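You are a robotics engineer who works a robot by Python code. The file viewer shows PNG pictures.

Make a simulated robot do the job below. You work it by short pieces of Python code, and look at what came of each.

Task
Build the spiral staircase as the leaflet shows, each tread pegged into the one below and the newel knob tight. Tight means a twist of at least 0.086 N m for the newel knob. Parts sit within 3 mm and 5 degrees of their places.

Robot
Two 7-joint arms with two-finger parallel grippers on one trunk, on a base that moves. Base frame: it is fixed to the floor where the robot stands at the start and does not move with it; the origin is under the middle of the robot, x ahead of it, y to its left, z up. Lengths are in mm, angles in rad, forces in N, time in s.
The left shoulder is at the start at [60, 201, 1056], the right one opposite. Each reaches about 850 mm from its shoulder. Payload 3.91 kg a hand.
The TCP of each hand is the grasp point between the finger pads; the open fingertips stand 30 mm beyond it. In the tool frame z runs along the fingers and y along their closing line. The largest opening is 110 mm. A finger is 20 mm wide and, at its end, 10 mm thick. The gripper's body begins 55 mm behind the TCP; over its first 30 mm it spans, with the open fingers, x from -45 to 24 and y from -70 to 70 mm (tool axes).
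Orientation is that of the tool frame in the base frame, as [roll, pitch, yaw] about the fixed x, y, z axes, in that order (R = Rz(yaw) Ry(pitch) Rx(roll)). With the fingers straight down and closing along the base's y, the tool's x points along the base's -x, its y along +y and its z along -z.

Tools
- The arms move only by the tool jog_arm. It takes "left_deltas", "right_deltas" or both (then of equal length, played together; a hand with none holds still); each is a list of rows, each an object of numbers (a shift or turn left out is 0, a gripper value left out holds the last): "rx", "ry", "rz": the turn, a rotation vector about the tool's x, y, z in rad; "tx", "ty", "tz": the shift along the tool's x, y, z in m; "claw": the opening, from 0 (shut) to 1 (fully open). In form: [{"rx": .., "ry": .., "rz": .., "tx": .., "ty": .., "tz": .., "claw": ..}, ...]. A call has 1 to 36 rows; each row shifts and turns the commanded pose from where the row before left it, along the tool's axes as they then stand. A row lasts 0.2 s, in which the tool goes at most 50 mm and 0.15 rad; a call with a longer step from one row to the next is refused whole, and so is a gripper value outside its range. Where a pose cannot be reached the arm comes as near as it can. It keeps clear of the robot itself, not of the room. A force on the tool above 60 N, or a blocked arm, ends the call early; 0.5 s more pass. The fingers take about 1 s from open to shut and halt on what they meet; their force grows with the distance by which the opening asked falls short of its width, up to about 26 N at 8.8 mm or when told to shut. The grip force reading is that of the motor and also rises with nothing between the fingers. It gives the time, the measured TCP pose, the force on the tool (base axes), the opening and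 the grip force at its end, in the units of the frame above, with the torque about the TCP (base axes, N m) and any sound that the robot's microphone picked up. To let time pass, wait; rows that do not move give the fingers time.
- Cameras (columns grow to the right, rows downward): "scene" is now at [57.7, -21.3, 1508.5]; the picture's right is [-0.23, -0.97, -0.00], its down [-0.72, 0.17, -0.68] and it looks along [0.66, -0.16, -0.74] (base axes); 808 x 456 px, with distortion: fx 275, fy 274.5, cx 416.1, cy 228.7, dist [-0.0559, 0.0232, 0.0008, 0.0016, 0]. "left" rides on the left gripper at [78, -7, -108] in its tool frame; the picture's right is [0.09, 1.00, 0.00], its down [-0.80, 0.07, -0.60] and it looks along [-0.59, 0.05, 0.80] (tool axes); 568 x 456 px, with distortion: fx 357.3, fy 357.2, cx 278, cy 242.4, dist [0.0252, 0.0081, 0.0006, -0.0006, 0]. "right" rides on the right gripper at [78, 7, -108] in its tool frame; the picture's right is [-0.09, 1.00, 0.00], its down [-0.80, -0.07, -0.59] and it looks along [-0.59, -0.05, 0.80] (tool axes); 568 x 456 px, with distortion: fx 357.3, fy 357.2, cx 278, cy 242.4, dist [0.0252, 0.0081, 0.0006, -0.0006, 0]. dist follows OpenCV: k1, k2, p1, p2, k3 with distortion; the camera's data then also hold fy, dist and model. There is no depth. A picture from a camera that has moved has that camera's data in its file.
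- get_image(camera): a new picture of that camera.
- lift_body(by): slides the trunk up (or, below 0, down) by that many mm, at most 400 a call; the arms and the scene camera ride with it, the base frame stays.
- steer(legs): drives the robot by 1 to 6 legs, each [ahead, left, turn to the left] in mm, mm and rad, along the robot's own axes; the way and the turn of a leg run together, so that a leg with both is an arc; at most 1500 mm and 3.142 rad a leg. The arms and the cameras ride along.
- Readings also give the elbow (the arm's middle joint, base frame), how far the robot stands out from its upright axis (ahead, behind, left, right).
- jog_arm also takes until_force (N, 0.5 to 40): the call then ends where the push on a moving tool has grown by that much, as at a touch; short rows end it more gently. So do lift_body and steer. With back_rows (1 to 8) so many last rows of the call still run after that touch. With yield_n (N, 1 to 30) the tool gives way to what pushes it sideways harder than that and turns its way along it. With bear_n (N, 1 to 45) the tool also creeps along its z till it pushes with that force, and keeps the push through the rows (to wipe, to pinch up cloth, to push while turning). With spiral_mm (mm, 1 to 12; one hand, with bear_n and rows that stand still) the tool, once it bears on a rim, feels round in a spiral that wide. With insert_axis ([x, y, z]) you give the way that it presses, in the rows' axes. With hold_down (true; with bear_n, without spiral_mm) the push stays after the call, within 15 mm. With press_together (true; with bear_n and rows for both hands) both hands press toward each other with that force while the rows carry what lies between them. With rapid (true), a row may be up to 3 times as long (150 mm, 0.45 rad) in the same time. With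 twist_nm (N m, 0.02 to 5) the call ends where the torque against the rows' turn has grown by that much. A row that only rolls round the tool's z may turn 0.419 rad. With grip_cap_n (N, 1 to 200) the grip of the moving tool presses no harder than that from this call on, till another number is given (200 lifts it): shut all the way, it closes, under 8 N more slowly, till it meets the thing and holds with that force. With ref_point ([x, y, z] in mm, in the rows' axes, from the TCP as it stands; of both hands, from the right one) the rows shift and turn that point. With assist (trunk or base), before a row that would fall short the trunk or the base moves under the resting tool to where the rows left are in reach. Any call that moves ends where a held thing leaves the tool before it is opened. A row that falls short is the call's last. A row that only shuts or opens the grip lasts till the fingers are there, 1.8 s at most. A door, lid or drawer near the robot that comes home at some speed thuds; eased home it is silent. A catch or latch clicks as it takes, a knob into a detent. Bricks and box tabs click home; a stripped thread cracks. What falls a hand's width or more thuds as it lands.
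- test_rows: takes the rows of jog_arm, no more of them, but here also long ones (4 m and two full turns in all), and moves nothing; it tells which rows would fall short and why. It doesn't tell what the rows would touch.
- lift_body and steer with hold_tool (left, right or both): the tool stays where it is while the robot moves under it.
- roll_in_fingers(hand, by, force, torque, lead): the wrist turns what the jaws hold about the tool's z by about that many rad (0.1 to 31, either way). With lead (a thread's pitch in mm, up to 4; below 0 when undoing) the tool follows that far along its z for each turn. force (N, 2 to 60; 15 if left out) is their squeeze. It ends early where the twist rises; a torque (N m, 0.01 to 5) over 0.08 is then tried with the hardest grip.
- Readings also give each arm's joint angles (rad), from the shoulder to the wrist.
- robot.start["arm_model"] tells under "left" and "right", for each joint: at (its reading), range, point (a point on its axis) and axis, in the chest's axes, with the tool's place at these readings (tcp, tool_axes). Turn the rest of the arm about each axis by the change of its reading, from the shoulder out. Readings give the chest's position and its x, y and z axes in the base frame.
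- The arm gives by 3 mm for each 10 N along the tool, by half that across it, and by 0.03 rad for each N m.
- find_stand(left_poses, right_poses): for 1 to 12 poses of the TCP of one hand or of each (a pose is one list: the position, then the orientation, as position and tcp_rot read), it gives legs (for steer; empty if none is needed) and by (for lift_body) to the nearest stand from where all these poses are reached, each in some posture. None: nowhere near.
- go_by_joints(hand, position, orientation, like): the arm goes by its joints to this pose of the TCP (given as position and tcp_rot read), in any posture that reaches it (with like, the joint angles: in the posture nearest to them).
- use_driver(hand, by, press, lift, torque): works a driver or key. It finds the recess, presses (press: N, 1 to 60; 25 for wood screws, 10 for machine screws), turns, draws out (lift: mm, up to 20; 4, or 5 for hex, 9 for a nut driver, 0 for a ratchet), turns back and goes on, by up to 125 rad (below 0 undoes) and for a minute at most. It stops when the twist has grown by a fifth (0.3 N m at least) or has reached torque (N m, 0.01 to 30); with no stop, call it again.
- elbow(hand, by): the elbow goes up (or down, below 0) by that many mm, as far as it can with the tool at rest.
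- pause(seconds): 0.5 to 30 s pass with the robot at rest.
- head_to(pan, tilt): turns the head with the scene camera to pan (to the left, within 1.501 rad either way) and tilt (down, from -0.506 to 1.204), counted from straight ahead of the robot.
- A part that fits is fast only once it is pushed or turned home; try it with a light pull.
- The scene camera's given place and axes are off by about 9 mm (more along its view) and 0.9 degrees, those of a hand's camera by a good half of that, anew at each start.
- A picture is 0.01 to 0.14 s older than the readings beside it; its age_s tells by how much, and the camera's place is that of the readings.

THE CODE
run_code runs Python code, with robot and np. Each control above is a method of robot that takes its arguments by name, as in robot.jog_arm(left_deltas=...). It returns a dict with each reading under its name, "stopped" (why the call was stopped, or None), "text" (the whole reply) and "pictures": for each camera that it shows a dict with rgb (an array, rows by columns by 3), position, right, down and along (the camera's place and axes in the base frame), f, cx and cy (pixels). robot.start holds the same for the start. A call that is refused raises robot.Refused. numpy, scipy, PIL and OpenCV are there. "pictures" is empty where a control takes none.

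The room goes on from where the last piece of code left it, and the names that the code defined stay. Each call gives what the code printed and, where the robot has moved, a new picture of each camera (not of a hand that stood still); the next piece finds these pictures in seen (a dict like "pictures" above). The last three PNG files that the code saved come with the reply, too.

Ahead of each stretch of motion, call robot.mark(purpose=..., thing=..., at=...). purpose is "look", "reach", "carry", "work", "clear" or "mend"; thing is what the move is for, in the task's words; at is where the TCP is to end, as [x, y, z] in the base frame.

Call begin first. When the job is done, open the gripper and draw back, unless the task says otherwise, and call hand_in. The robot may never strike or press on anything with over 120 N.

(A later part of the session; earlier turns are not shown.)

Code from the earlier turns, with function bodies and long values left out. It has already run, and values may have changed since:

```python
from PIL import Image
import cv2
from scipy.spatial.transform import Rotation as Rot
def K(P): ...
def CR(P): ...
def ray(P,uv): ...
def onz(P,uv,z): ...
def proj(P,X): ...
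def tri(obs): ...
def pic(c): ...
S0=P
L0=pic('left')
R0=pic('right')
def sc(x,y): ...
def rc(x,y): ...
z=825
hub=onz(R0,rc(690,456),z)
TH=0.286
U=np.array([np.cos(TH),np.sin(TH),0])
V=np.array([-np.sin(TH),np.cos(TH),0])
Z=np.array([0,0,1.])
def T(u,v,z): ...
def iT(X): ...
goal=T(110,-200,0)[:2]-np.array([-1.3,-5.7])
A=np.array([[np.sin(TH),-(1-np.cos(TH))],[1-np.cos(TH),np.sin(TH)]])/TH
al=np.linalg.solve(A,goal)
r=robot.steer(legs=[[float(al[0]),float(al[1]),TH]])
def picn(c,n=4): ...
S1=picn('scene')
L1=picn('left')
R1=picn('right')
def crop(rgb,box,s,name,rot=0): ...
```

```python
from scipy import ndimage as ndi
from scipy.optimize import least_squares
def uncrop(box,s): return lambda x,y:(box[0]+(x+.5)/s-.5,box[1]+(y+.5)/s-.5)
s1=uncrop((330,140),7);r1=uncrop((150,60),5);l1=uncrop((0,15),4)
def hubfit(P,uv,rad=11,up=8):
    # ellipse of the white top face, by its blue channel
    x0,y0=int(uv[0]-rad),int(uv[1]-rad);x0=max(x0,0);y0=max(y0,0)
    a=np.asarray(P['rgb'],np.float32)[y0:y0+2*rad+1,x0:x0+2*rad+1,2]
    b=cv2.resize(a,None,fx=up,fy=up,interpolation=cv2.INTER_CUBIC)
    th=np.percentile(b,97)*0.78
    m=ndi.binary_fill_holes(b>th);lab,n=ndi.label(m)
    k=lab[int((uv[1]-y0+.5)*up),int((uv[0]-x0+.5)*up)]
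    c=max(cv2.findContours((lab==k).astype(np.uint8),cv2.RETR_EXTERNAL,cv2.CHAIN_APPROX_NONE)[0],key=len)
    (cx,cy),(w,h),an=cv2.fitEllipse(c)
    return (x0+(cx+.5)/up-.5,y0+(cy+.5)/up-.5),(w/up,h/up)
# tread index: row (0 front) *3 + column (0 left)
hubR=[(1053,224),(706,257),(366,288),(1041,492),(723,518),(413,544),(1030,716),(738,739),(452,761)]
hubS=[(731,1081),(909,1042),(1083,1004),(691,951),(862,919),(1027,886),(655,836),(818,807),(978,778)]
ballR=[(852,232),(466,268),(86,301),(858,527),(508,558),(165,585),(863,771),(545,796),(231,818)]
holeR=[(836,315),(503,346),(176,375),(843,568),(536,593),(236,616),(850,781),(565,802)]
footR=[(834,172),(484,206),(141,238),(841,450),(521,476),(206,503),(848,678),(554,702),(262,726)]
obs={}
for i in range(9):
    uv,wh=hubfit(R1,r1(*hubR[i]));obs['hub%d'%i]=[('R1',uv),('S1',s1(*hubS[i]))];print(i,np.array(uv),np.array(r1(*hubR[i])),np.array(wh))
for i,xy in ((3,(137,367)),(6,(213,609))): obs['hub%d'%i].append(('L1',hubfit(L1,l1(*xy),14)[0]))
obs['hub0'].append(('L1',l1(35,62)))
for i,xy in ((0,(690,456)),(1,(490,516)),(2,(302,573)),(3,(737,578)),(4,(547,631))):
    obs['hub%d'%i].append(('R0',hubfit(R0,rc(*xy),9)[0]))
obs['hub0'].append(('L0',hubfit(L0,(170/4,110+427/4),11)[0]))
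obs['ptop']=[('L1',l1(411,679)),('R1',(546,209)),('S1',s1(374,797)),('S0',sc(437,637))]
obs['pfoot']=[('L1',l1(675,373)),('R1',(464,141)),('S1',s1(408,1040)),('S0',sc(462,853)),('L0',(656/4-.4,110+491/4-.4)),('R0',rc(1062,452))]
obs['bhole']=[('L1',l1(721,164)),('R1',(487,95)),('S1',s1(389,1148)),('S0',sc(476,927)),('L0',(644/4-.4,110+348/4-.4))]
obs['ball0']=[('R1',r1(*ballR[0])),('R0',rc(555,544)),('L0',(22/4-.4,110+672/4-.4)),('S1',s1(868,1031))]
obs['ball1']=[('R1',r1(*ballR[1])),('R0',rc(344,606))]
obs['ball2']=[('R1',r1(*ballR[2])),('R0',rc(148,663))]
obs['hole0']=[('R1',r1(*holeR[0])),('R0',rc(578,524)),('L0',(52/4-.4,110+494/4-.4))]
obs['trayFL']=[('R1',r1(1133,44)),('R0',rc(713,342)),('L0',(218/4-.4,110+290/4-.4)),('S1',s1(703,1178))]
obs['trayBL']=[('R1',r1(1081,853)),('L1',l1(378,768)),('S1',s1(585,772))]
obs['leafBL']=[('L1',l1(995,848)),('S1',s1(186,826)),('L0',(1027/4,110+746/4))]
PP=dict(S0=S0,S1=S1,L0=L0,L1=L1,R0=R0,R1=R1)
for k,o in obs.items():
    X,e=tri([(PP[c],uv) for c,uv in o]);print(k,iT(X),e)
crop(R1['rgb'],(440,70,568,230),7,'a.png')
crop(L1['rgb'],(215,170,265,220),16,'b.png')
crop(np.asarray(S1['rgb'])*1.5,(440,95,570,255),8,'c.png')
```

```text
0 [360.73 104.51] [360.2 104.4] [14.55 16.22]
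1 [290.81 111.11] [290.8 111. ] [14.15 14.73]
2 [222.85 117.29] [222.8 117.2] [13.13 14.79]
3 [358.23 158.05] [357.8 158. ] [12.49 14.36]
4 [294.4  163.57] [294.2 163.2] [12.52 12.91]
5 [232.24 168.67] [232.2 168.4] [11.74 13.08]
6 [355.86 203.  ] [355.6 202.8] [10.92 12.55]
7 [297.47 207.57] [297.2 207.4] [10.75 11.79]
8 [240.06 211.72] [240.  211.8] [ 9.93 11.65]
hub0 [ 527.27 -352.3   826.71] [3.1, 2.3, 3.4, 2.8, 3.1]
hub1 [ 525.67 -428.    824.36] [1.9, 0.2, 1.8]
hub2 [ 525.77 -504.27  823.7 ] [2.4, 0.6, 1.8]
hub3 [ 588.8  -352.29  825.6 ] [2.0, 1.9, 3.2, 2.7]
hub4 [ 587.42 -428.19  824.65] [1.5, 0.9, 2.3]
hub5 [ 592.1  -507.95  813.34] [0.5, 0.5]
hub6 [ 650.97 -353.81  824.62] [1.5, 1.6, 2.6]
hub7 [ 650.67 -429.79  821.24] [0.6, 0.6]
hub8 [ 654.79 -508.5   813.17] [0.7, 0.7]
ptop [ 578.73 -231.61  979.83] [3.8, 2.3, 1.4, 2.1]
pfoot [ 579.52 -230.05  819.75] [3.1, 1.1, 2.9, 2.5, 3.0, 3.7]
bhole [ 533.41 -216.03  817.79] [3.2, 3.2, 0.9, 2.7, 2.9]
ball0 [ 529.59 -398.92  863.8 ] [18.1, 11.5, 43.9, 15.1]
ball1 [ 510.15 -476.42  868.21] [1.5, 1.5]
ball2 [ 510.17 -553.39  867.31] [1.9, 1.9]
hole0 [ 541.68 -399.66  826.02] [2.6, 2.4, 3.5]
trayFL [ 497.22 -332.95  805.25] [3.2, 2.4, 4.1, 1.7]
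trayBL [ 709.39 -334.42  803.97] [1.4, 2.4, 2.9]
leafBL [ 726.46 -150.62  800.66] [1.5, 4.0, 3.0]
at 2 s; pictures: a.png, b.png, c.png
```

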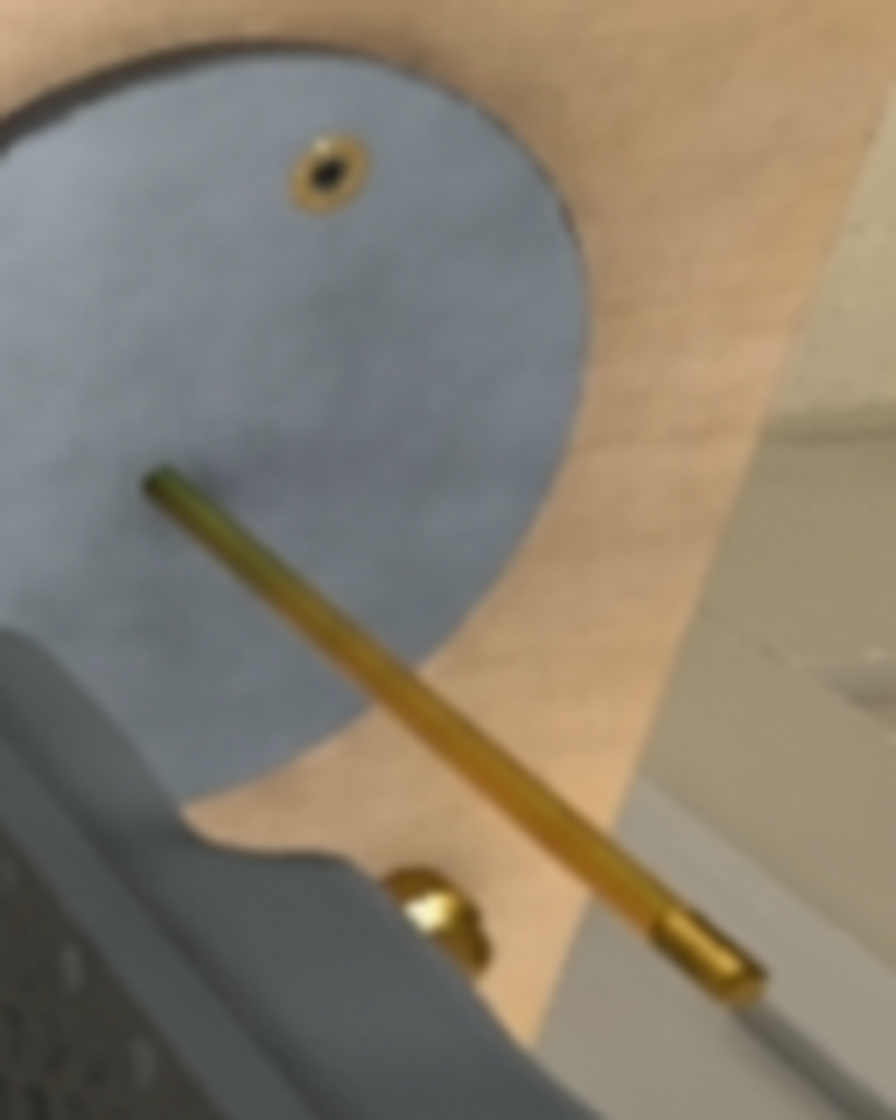

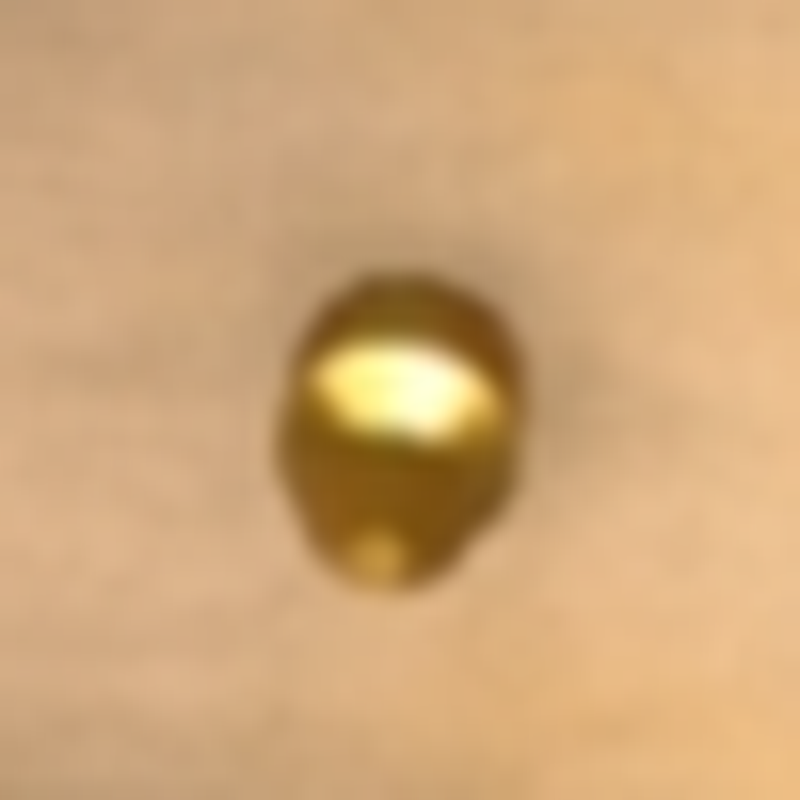

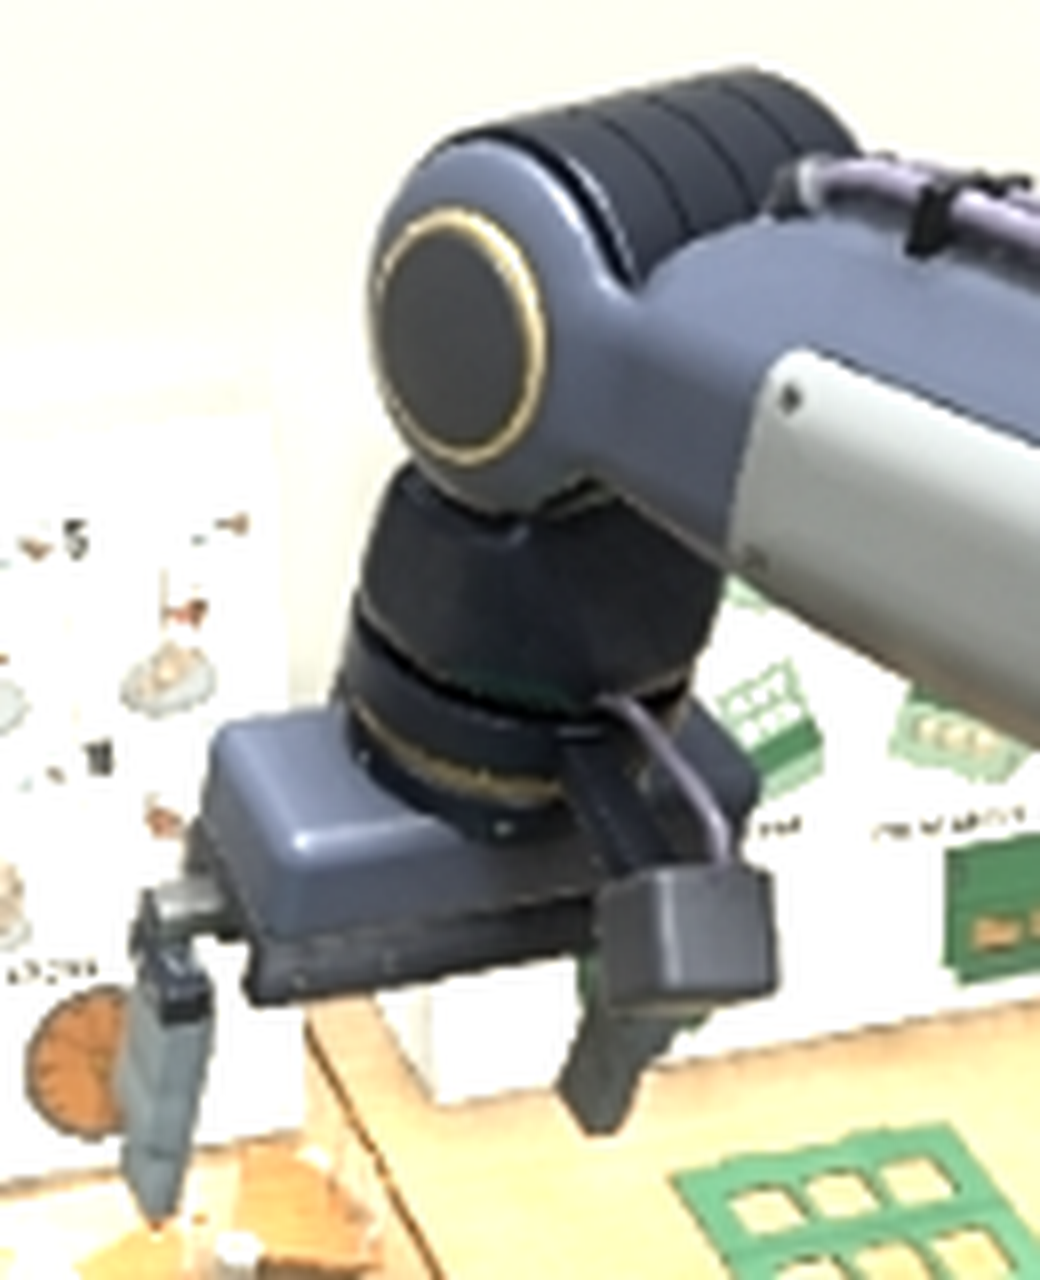

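```python
from scipy.spatial.transform import Slerp
RT=np.array([U,V,Z]).T
def Rm(rpy): return Rot.from_euler('xyz',rpy).as_matrix()
ST=dict(r)
def pose(h,s=None):
    s=s or ST; return np.array(s[h+'_position'],float),Rm(s[h+'_tcp_rot'])
def hdir(deg): a=np.radians(deg); return T(np.cos(a),np.sin(a),0)
def Rtool(xdeg,lean):
    # tool +x over table direction xdeg, fingers swung toward it by lean
    a=np.radians(lean);h=hdir(xdeg)
    z=h*np.sin(a)-Z*np.cos(a);x=h*np.cos(a)+Z*np.sin(a)
    return np.array([x,np.cross(z,x),z]).T
def rows_from(p0,R0,poses,claws=None):
    rows=[];p,R=p0,R0
    for i,(q,Q) in enumerate(poses):
        t=R.T@(q-p)/1000;w=Rot.from_matrix(R.T@Q).as_rotvec()
        d=dict(tx=float(t[0]),ty=float(t[1]),tz=float(t[2]),rx=float(w[0]),ry=float(w[1]),rz=float(w[2]))
        if claws is not None and claws[i] is not None: d['claw']=float(claws[i])
        rows.append(d);p,R=q,Q
    return rows
def ease(n,k=0.25):
    t=(np.arange(n)+.5)/n;v=np.minimum(1,np.minimum(t,1-t)/k+0.15);s=np.cumsum(v);return s/s[-1]
def line(p0,R0,p1,R1,n):
    sl=Slerp([0,1],Rot.from_matrix([R0,R1]));return [(p0+(p1-p0)*s,sl(min(s,1)).as_matrix()) for s in ease(n)]
def maxstep(rows): return max(np.linalg.norm([d['tx'],d['ty'],d['tz']]) for d in rows)*1000,max(np.linalg.norm([d['rx'],d['ry'],d['rz']]) for d in rows)
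def camrel(P,h,s=None):
    p,R=pose(h,s);return R.T@(P['position']-p),CR(P)@R
for P_,h,s in((L0,'left',robot.start),(L1,'left',ST),(R0,'right',robot.start),(R1,'right',ST)):
    a,b=camrel(P_,h,s);print(h,a,Rot.from_matrix(b).as_rotvec()*1000)
# leaflet lean
print(iT(tri([(S1,s1(1004,48)),(S0,sc(727,70))])[0]),iT(tri([(S1,s1(1035,668)),(S0,sc(825,530)),(R1,r1(296,941))])[0]))
for z in(1000,1020,1040,1060): print(iT(onz(S1,s1(1004,48),z)),iT(onz(S1,s1(58,164),z)))
RL=Rtool(270,98);pL=T(580,40,1000)-RL@np.array([78,-7,-108])
print(iT(pL))
p0,R0_=pose('left')
ps=line(p0,R0_,pL,RL,24);rowsL=rows_from(p0,R0_,ps);print(maxstep(rowsL))
print(robot.test_rows(left_deltas=rowsL)['text'])
```

```text
left [  75.82   -6.21 -108.53] [  512.77   472.68 -1429.11]
left [  76.45   -6.63 -106.26] [  512.53   470.46 -1428.52]
right [  77.71    7.84 -108.4 ] [  481.59   527.24 -1597.36]
right [  76.62    7.21 -109.24] [  480.09   528.68 -1599.49]
[ 864.57 -566.41 1056.96] [ 727.53 -570.36  791.99]
[ 953.61 -610.77 1000.  ] [ 963.33 -146.69 1000.  ]
[ 922.7  -595.21 1020.  ] [ 932.03 -149.39 1020.  ]
[ 891.78 -579.66 1040.  ] [ 900.73 -152.09 1040.  ]
[ 860.86 -564.11 1060.  ] [ 869.43 -154.79 1060.  ]
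[573.   -77.8  937.79]
(np.float64(7.345674940334497), np.float64(0.11071386628515065))
every row is in reach
at 2 s; pictures: scene
```

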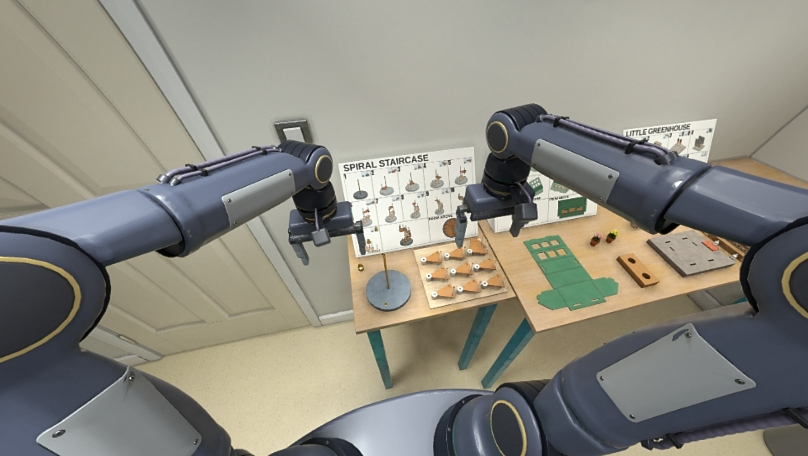

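```python
def boxpts(x,y,z,n=6):
    g=np.meshgrid(np.linspace(*x,n),np.linspace(*y,2*n),np.linspace(*z,n));return np.array([a.ravel() for a in g]).T
def handpts(w,h='right'):
    cy=7 if h=='right' else -7
    return np.vstack([boxpts((-45,24),(-70,70),(-115,-55)),boxpts((-10,10),(w/2,w/2+18),(-55,30)),boxpts((-10,10),(-w/2-18,-w/2),(-55,30)),
      boxpts((62,100),(cy-15,cy+15),(-135,-100)),boxpts((-40,40),(-40,40),(-240,-115)),boxpts((30,70),(cy-8,cy+8),(-135,-115))])
POLE=T(579.3,-231,980)
def poleclear(p,R,w,h='right'):
    X=handpts(w,h)@R.T+p;d=np.hypot(X[:,0]-POLE[0],X[:,1]-POLE[1]);dz=np.maximum(0,X[:,2]-POLE[2]);return float(np.min(np.hypot(d,dz)))
psL=line(p0,R0_,pL,RL,20);sL=ease(20)
psL=[(p+V*25*np.sin(np.pi*s),R) for (p,R),s in zip(psL,sL)]
print([round(poleclear(p,R,110,'left')) for p,R in psL]);rowsL=rows_from(p0,R0_,psL);print(maxstep(rowsL))
AL=22;PHI=72
def grasp_pose(ball,pegdeg,S0_=9.5,H0=10.0):
    xd=pegdeg+180+PHI;R=Rtool(xd,AL);return ball-hdir(xd)*S0_-Z*H0,R
pg,Rg=grasp_pose(T(510.2,-400.4,868),-108)
pr,Rr=pose('right')
psR=line(pr,Rr,pg+Z*55,Rg,20)
rowsR=rows_from(pr,Rr,psR,[1-(1-22/110)*s for s in ease(20)]);print(maxstep(rowsR))
print(robot.test_rows(left_deltas=rowsL,right_deltas=rowsR)['text'])
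for k in range(8):
    th=163+36*k;b=POLE+hdir(th)*50;b[2]=819+17*(k+1)+44
    p,R=grasp_pose(b,th);up=p.copy();up[2]=980+17+34+25
    ps=[(pg,Rg),(pg+Z*190,Rg)]
    x0=-108+180+PHI;x1=th+180+PHI-360
    for s in (.33,.66,1): ps.append((pg+Z*190+(up-pg-Z*190)*s,Rtool(x0+(x1-x0)*s,AL)))
    ps.append((p,R))
    print(k+1,x1-x0,round(poleclear(p,R,3),1),robot.test_rows(right_deltas=rows_from(pr,Rr,ps))['text'])
print(L0['position'],L1['position'],R0['position'],R1['position'])
```

```text
[71, 70, 70, 71, 72, 75, 79, 83, 87, 91, 96, 102, 107, 113, 119, 124, 128, 130, 131, 131]
(np.float64(10.963777618383043), np.float64(0.13276662826877828))
(np.float64(13.17362958346553), np.float64(0.0445462686841371))
every row is in reach
1 -89 23.5 every row is in reach
2 -53 23.5 every row is in reach
3 -17 23.5 every row is in reach
4 19 23.5 every row is in reach
5 55 28.4 every row is in reach
6 91 28.4 every row is in reach
7 127 28.4 right hand would fall short: row 5, 6 (row 5: the arm would meet the other arm; short by 26.0 mm and 0.244 rad; no clear posture reaches the last pose from here; it does with the base 0.0 mm ahead and 100.0 to the left; it does with the tool turned by [0.122, 0.227, -0.07] rad about the base axes; with assist the robot looks for a place from which the rows are in reach)
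8 163 28.4 right hand would fall short: row 4, 5, 6 (row 4: the arm would meet the other arm; short by 3.0 mm and 0.035 rad; the last pose is in reach with the trunk moved by -300.0 mm; with assist the robot looks for a place from which the rows are in reach)
[ 363.5   59.5 1178.7] [ 491.6    4.2 1177.6] [ 294.8 -237.  1231.6] [ 510.4 -300.9 1232.6]
at 2 s; pictures: scene
```

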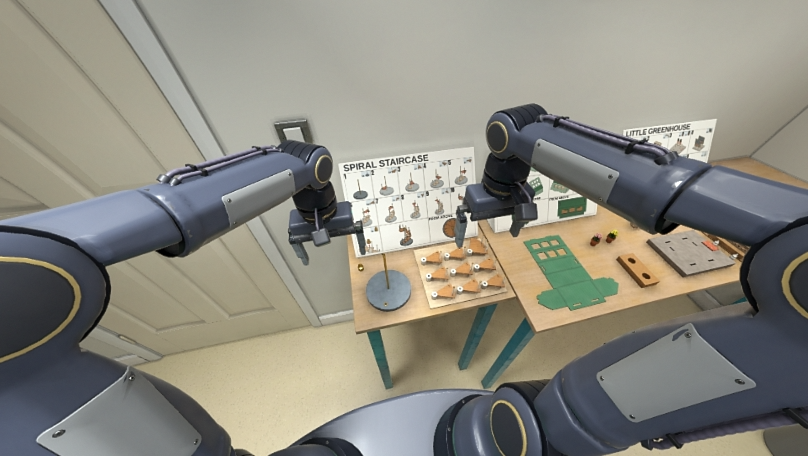

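```python
LOG=[]
def show(r,h='right'):
    p,R=pose(h,r)
    print('t',r.get('clock'),'stopped',r['stopped'],'| p',iT(p),'F',iT(r[h+'_wrist_force']),'Tq',iT(r[h+'_torque']),'w',r[h+'_grip_width'],'gf',r[h+'_grasp_force'])
    ex=[l for l in r['text'].split('\n') if not any(l.startswith(k) for k in('clock','left_','right_','trunk t','robot x','stands','chest','head pan'))]
    if ex: print(ex)
robot.mark(purpose='reach',thing='first tread',at=[float(x) for x in pg])
r=robot.jog_arm(left_deltas=rowsL,right_deltas=rowsR);ST=dict(r)
CMD={'left':psL[-1],'right':psR[-1]}
def err(h='right'):
    p,R=pose(h);return iT(p-CMD[h][0]),iT(Rot.from_matrix(R@CMD[h][1].T).as_rotvec()*1000)
show(r);show(r,'left');print(err(),err('left'));print(r['right_joint angles'],r['left_joint angles'])
```

```text
t 8.3 stopped None | p [ 517.02 -406.16  914.4 ] F [0.34 0.11 0.6 ] Tq [0.02 0.02 0.02] w 22.0 gf 0.0
["left joints allow a turn about the tool's z of: [4.712, -2.618]", "right joints allow a turn about the tool's z of: [3.491, -4.538]"]
t 8.3 stopped None | p [574.83 -76.27 937.4 ] F [0.25 0.14 0.2 ] Tq [ 0.02 -0.01  0.01] w 109.9 gf 0.1
["left joints allow a turn about the tool's z of: [4.712, -2.618]", "right joints allow a turn about the tool's z of: [3.491, -4.538]"]
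(array([-0.87, -0.17,  1.4 ]), array([ 2.81,  2.93, -2.5 ])) (array([ 1.83,  1.54, -0.39]), array([-3.16, -1.28, -0.71]))
[0.164, 0.583, 0.105, 1.761, -0.208, 1.114, 0.737] [0.41, 1.014, 0.04, 1.637, 1.117, 1.538, 0.463]
at 8 s; pictures: scene, right, left
```

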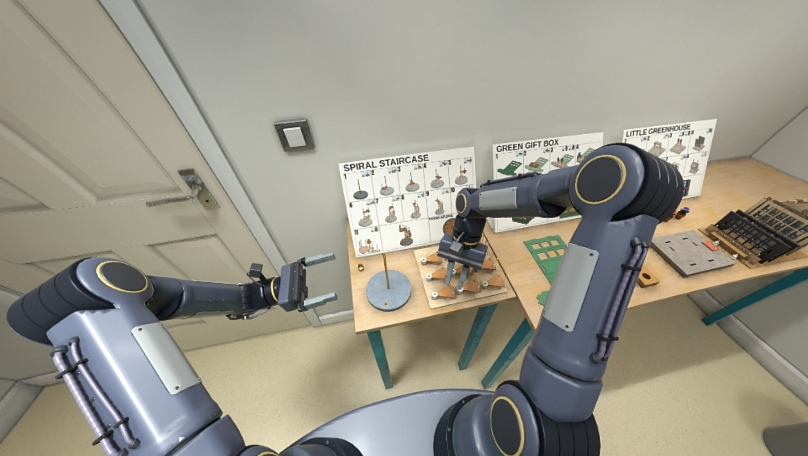

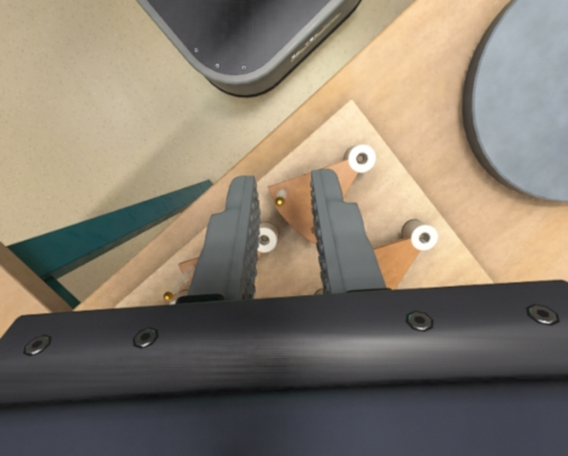

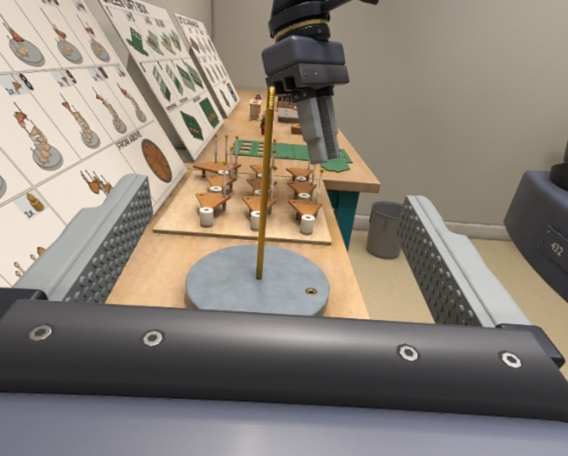

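```python
L2=picn('left',6);R2=picn('right',6);S2=picn('scene',4);PP.update(L2=L2,R2=R2,S2=S2)
crop(L2['rgb'],(170,70,350,320),6,'a.png')
crop(R2['rgb'],(150,90,460,310),5,'b.png')
crop(L2['rgb'],(0,0,200,290),5,'c.png')
```

```text
at 8 s; pictures: a.png, b.png, c.png
```

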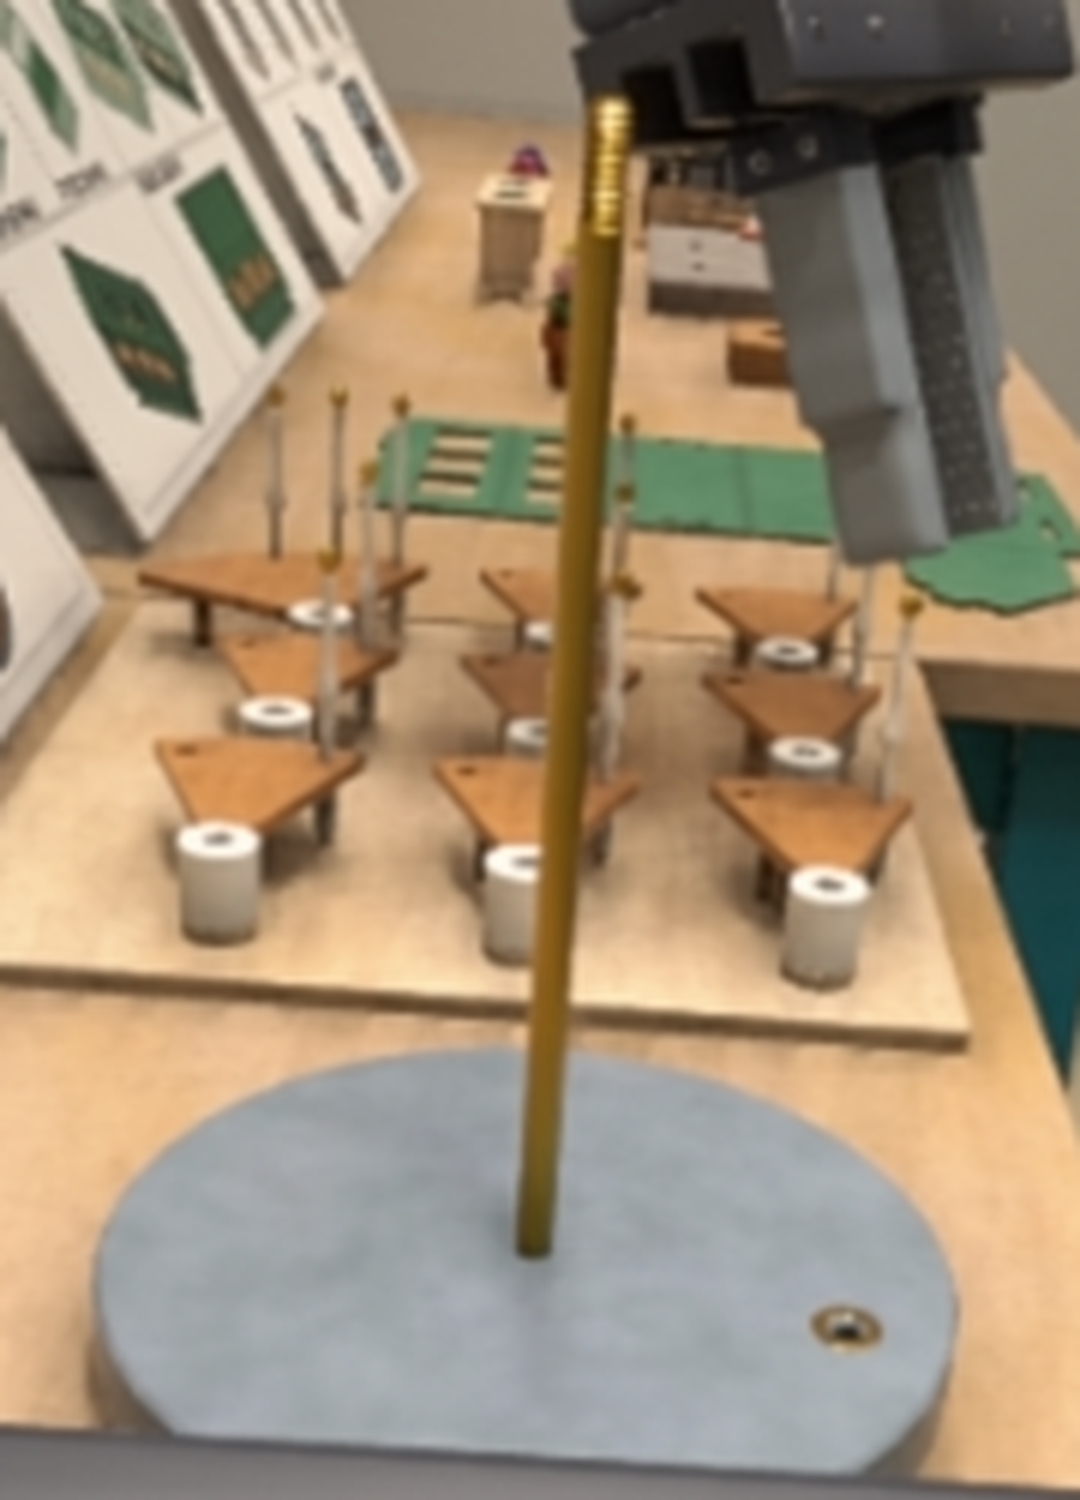

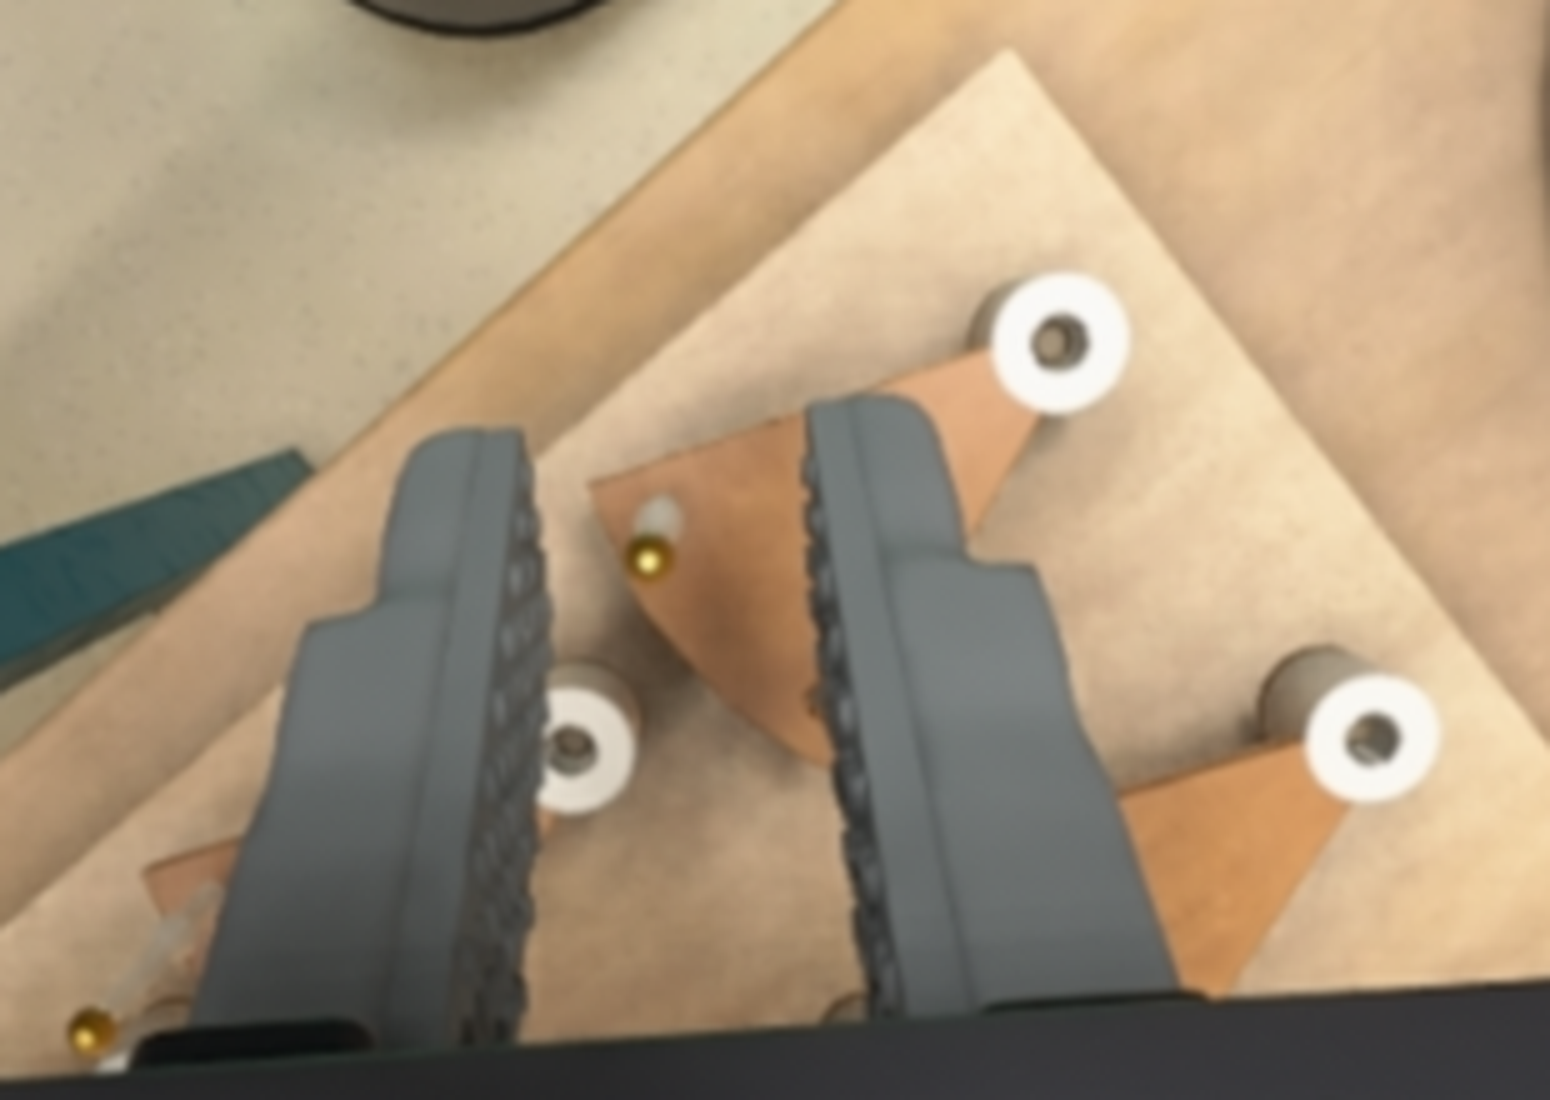

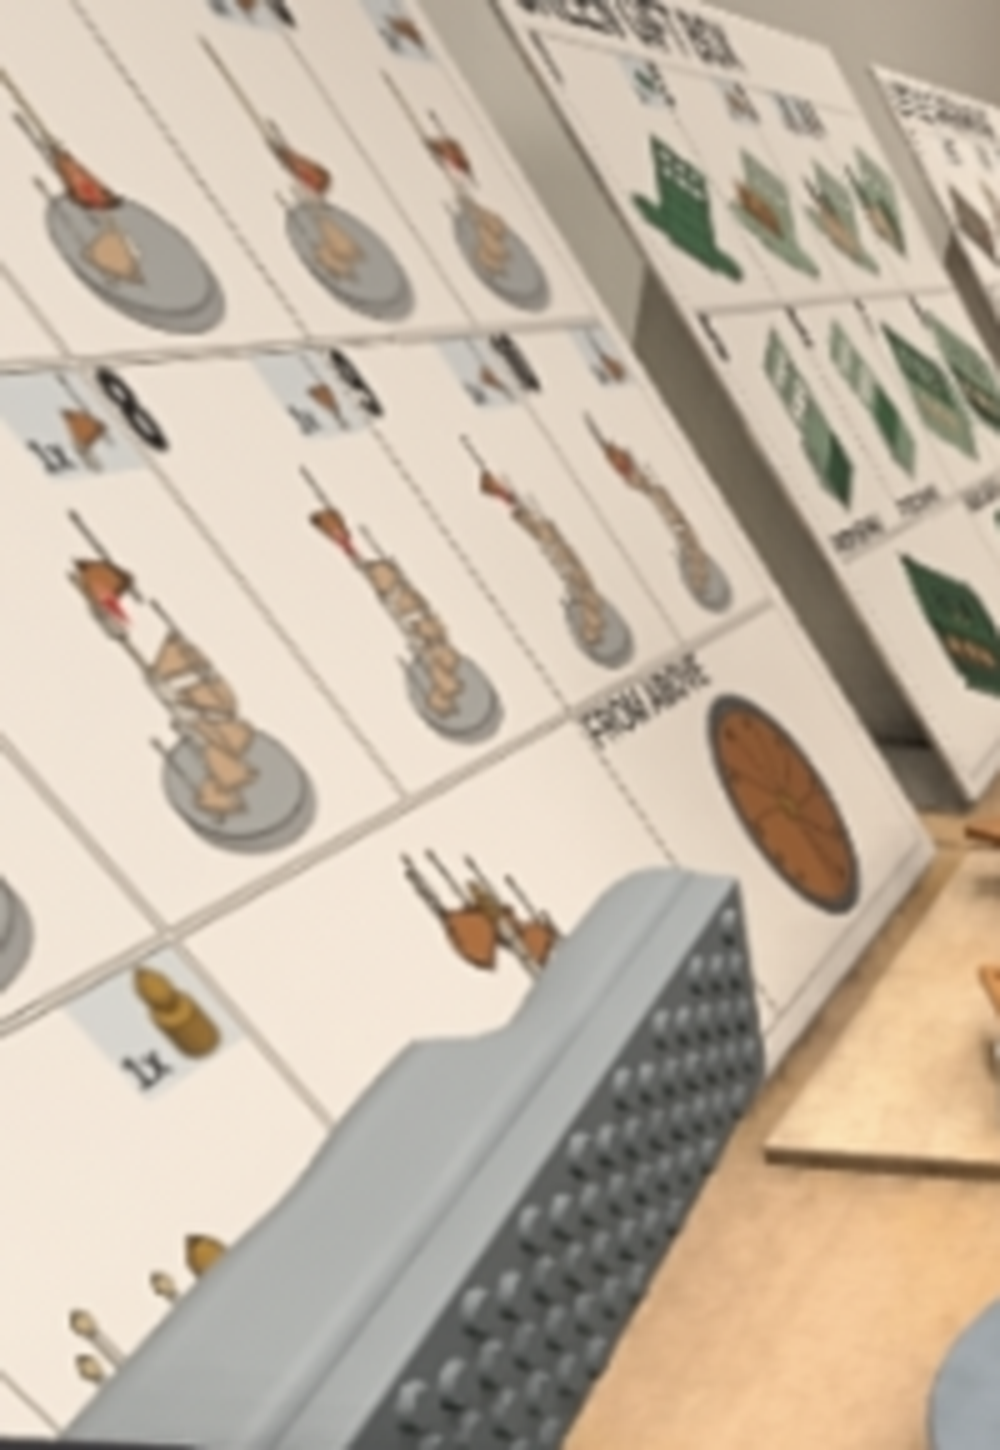

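```python
L2=picn('left',16);PP['L2']=L2
def sharp(rgb,a=1.2,s=0.9):
    x=np.asarray(rgb,np.float32);return x+a*(x-cv2.GaussianBlur(x,(0,0),s))
crop(sharp(L2['rgb']),(280,160,335,240),16,'a.png')
crop(sharp(L2['rgb']),(188,128,250,232),13,'b.png')
crop(sharp(R2['rgb']),(260,135,385,225),11,'c.png')
```

```text
at 8 s; pictures: a.png, b.png, c.png
```

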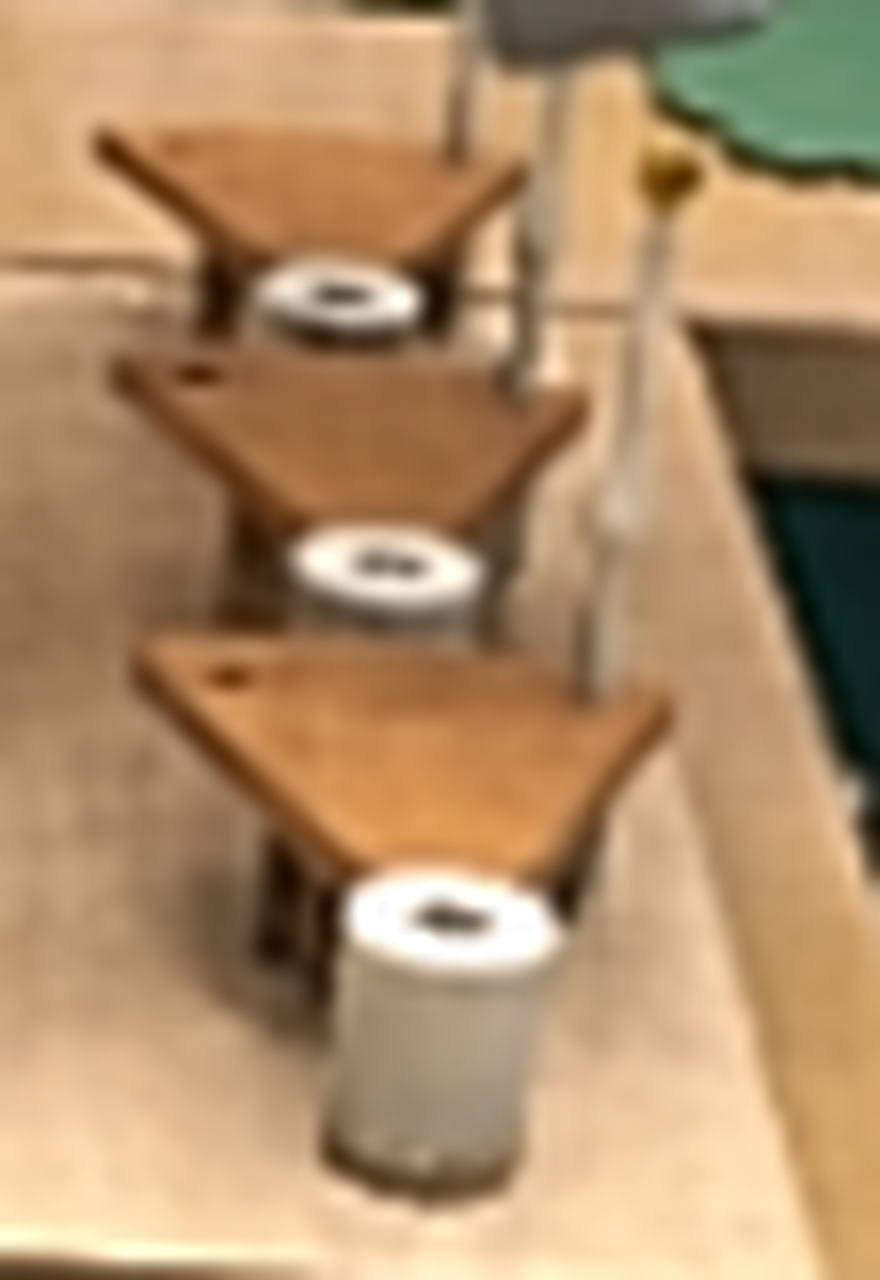

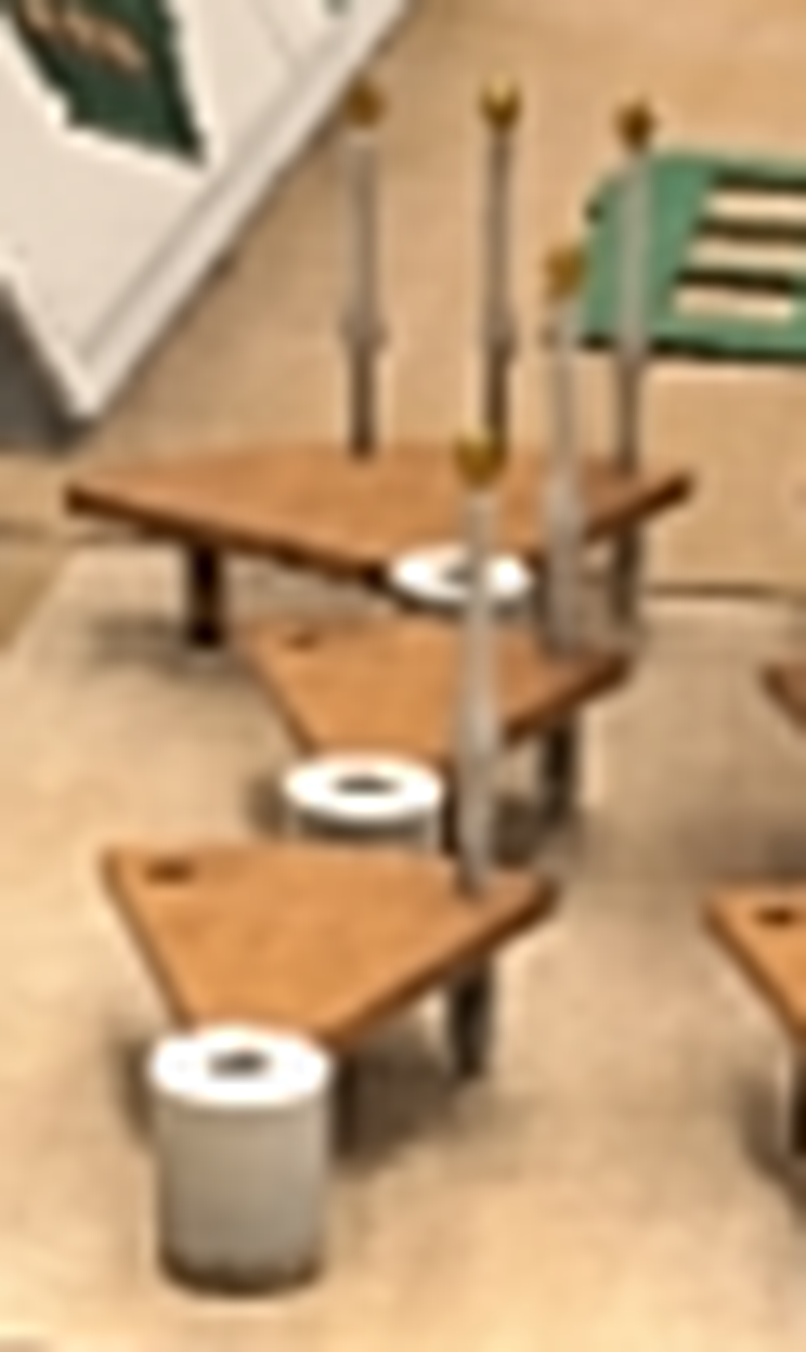

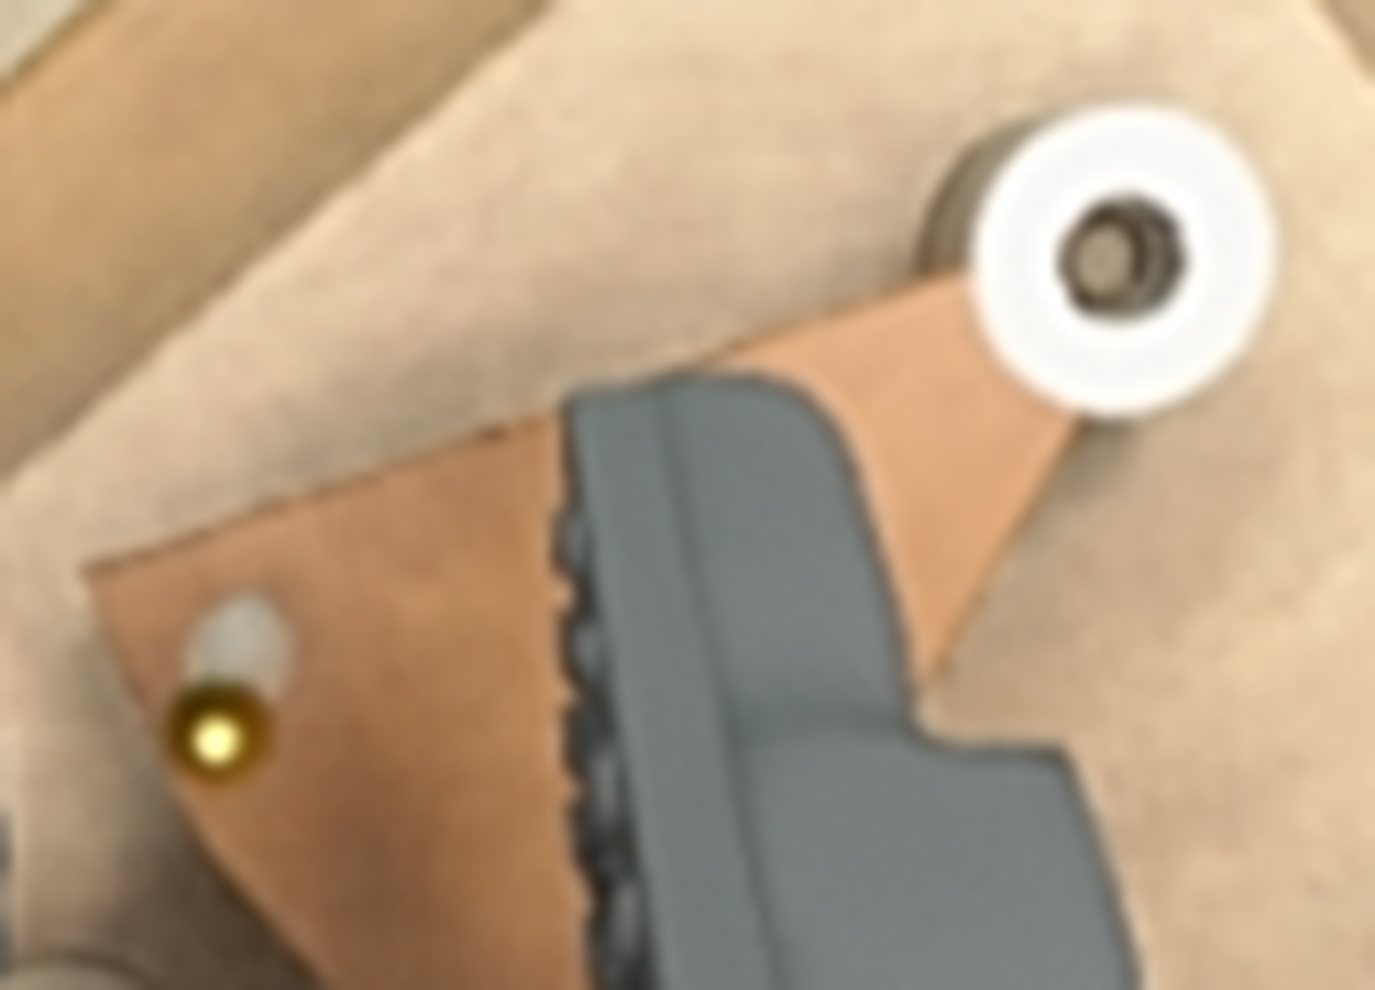

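```python
def blob(P,uv,rad,f,frac=0.5,up=8):
    x0,y0=int(round(uv[0]-rad)),int(round(uv[1]-rad))
    a=f(np.asarray(P['rgb'],np.float32)[y0:y0+2*rad+1,x0:x0+2*rad+1])
    b=cv2.resize(a,None,fx=up,fy=up,interpolation=cv2.INTER_CUBIC)
    bg=np.median(np.r_[b[0],b[-1],b[:,0],b[:,-1]]);c=b[b.shape[0]//4:-b.shape[0]//4,b.shape[1]//4:-b.shape[1]//4]
    m=ndi.binary_fill_holes(b>bg+frac*(np.percentile(c,97)-bg));lab,n=ndi.label(m)
    cs=ndi.center_of_mass(m,lab,range(1,n+1));ar=ndi.sum(m,lab,range(1,n+1))
    k=int(np.argmin([np.hypot(c[0]-b.shape[0]/2,c[1]-b.shape[1]/2)+(1e3 if a_<up*up else 0) for c,a_ in zip(cs,ar)]))
    return (x0+(cs[k][1]+.5)/up-.5,y0+(cs[k][0]+.5)/up-.5),2*np.sqrt(ar[k]/np.pi)/up
fbrass=lambda a:(a[...,1]-a[...,2])/(a[...,1]+a[...,2]+10)
fdark=lambda a:-a[...,0]
l2=uncrop((170,70),6);r2=uncrop((150,90),5)
O={k:[(c,tuple(uv),0.6 if c[0]!='S' else 0.4) for c,uv in v] for k,v in obs.items()}
O['ball0']=[o for o in O['ball0'] if o[0]!='L0']
for k in O:
    if k.startswith('hub'): O[k]=[(c,uv,0.25 if c[0]!='S' else .4) for c,uv,s in O[k]]
def add(k,c,uv,s=0.3): O.setdefault(k,[]);O[k]=[o for o in O[k] if o[0]!=c]+[(c,tuple(uv),s)]
for i in range(9):
    uv,d=blob(R1,r1(*ballR[i]),5,fbrass);print(i,np.array(uv)-r1(*ballR[i]),round(d,1),end=';')
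    add('ball%d'%i,'R1',uv if np.hypot(*(np.array(uv)-r1(*ballR[i])))<.7 else r1(*ballR[i]))
add('ball0','R2',uncrop((260,135),11)(219,732));add('ball1','R2',r2(91,1033))
add('hub0','R2',hubfit(R2,r2(1060,342),18)[0],.2);add('hub3','R2',hubfit(R2,r2(1372,738),18)[0],.2);add('hub1','R2',r2(573,748),.5)
a2=uncrop((280,160),16);b2=uncrop((188,128),13)
add('hub0','L2',a2(452,919));add('hub1','L2',a2(388,565));add('hub2','L2',a2(341,296));add('hub6','L2',b2(240,1064));add('hub7','L2',b2(362,787));add('hub8','L2',b2(460,575))
add('ball0','L2',a2(670,176));add('ball6','L2',b2(480,458));add('ball7','L2',b2(564,269));add('ball8','L2',b2(636,121));add('ball3','L2',l2(625,588),.5);add('ball4','L2',l2(625,492),.5);add('ball5','L2',l2(629,424),.5)
add('lb2','L2',b2(499,104));add('lb3','L2',b2(362,102));add('lb2','R1',r1(235,877));add('lb3','R1',r1(265,932))
add('hole0','L2',a2(232,677));add('hole1','L2',a2(199,374));add('hole6','L2',b2(171,870));add('hole3','L2',l2(465,770),.5)
for i in(0,1,3,6): add('hole%d'%i,'R1',r1(*holeR[i]),.6)
add('trayFL','R2',r2(1009,46),.6);add('trayFL','L2',l2(970,1030),.6);add('trayBL','L2',(765/5-.4,1152/5-.4),.6)
add('bhole','L2',l2(846,1328),.3);add('bhole','L1',l1(721,164),.3);add('bhole','R1',uncrop((440,70),7)(328,174),.3)
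add('ptop','R1',uncrop((440,70),7)(745,987),.6)
crop(sharp(L2['rgb']),(255,78,290,118),24,'a.png')
crop(R1['rgb'],(120,170,180,240),12,'b.png')
crop(R1['rgb'],(400,145,460,215),12,'c.png')
```

```text
0 [-0.25 -0.3 ] 4.2;1 [-0.04  0.01] 4.8;2 [ 0.29 -0.17] 4.0;3 [-0.04 -0.01] 3.5;4 [0.09 0.01] 4.3;5 [ 0.25 -0.22] 3.5;6 [-0.41  0.81] 4.1;7 [ 0.2  -0.01] 3.5;8 [-0.22  0.27] 3.1;
at 8 s; pictures: a.png, b.png, c.png
```

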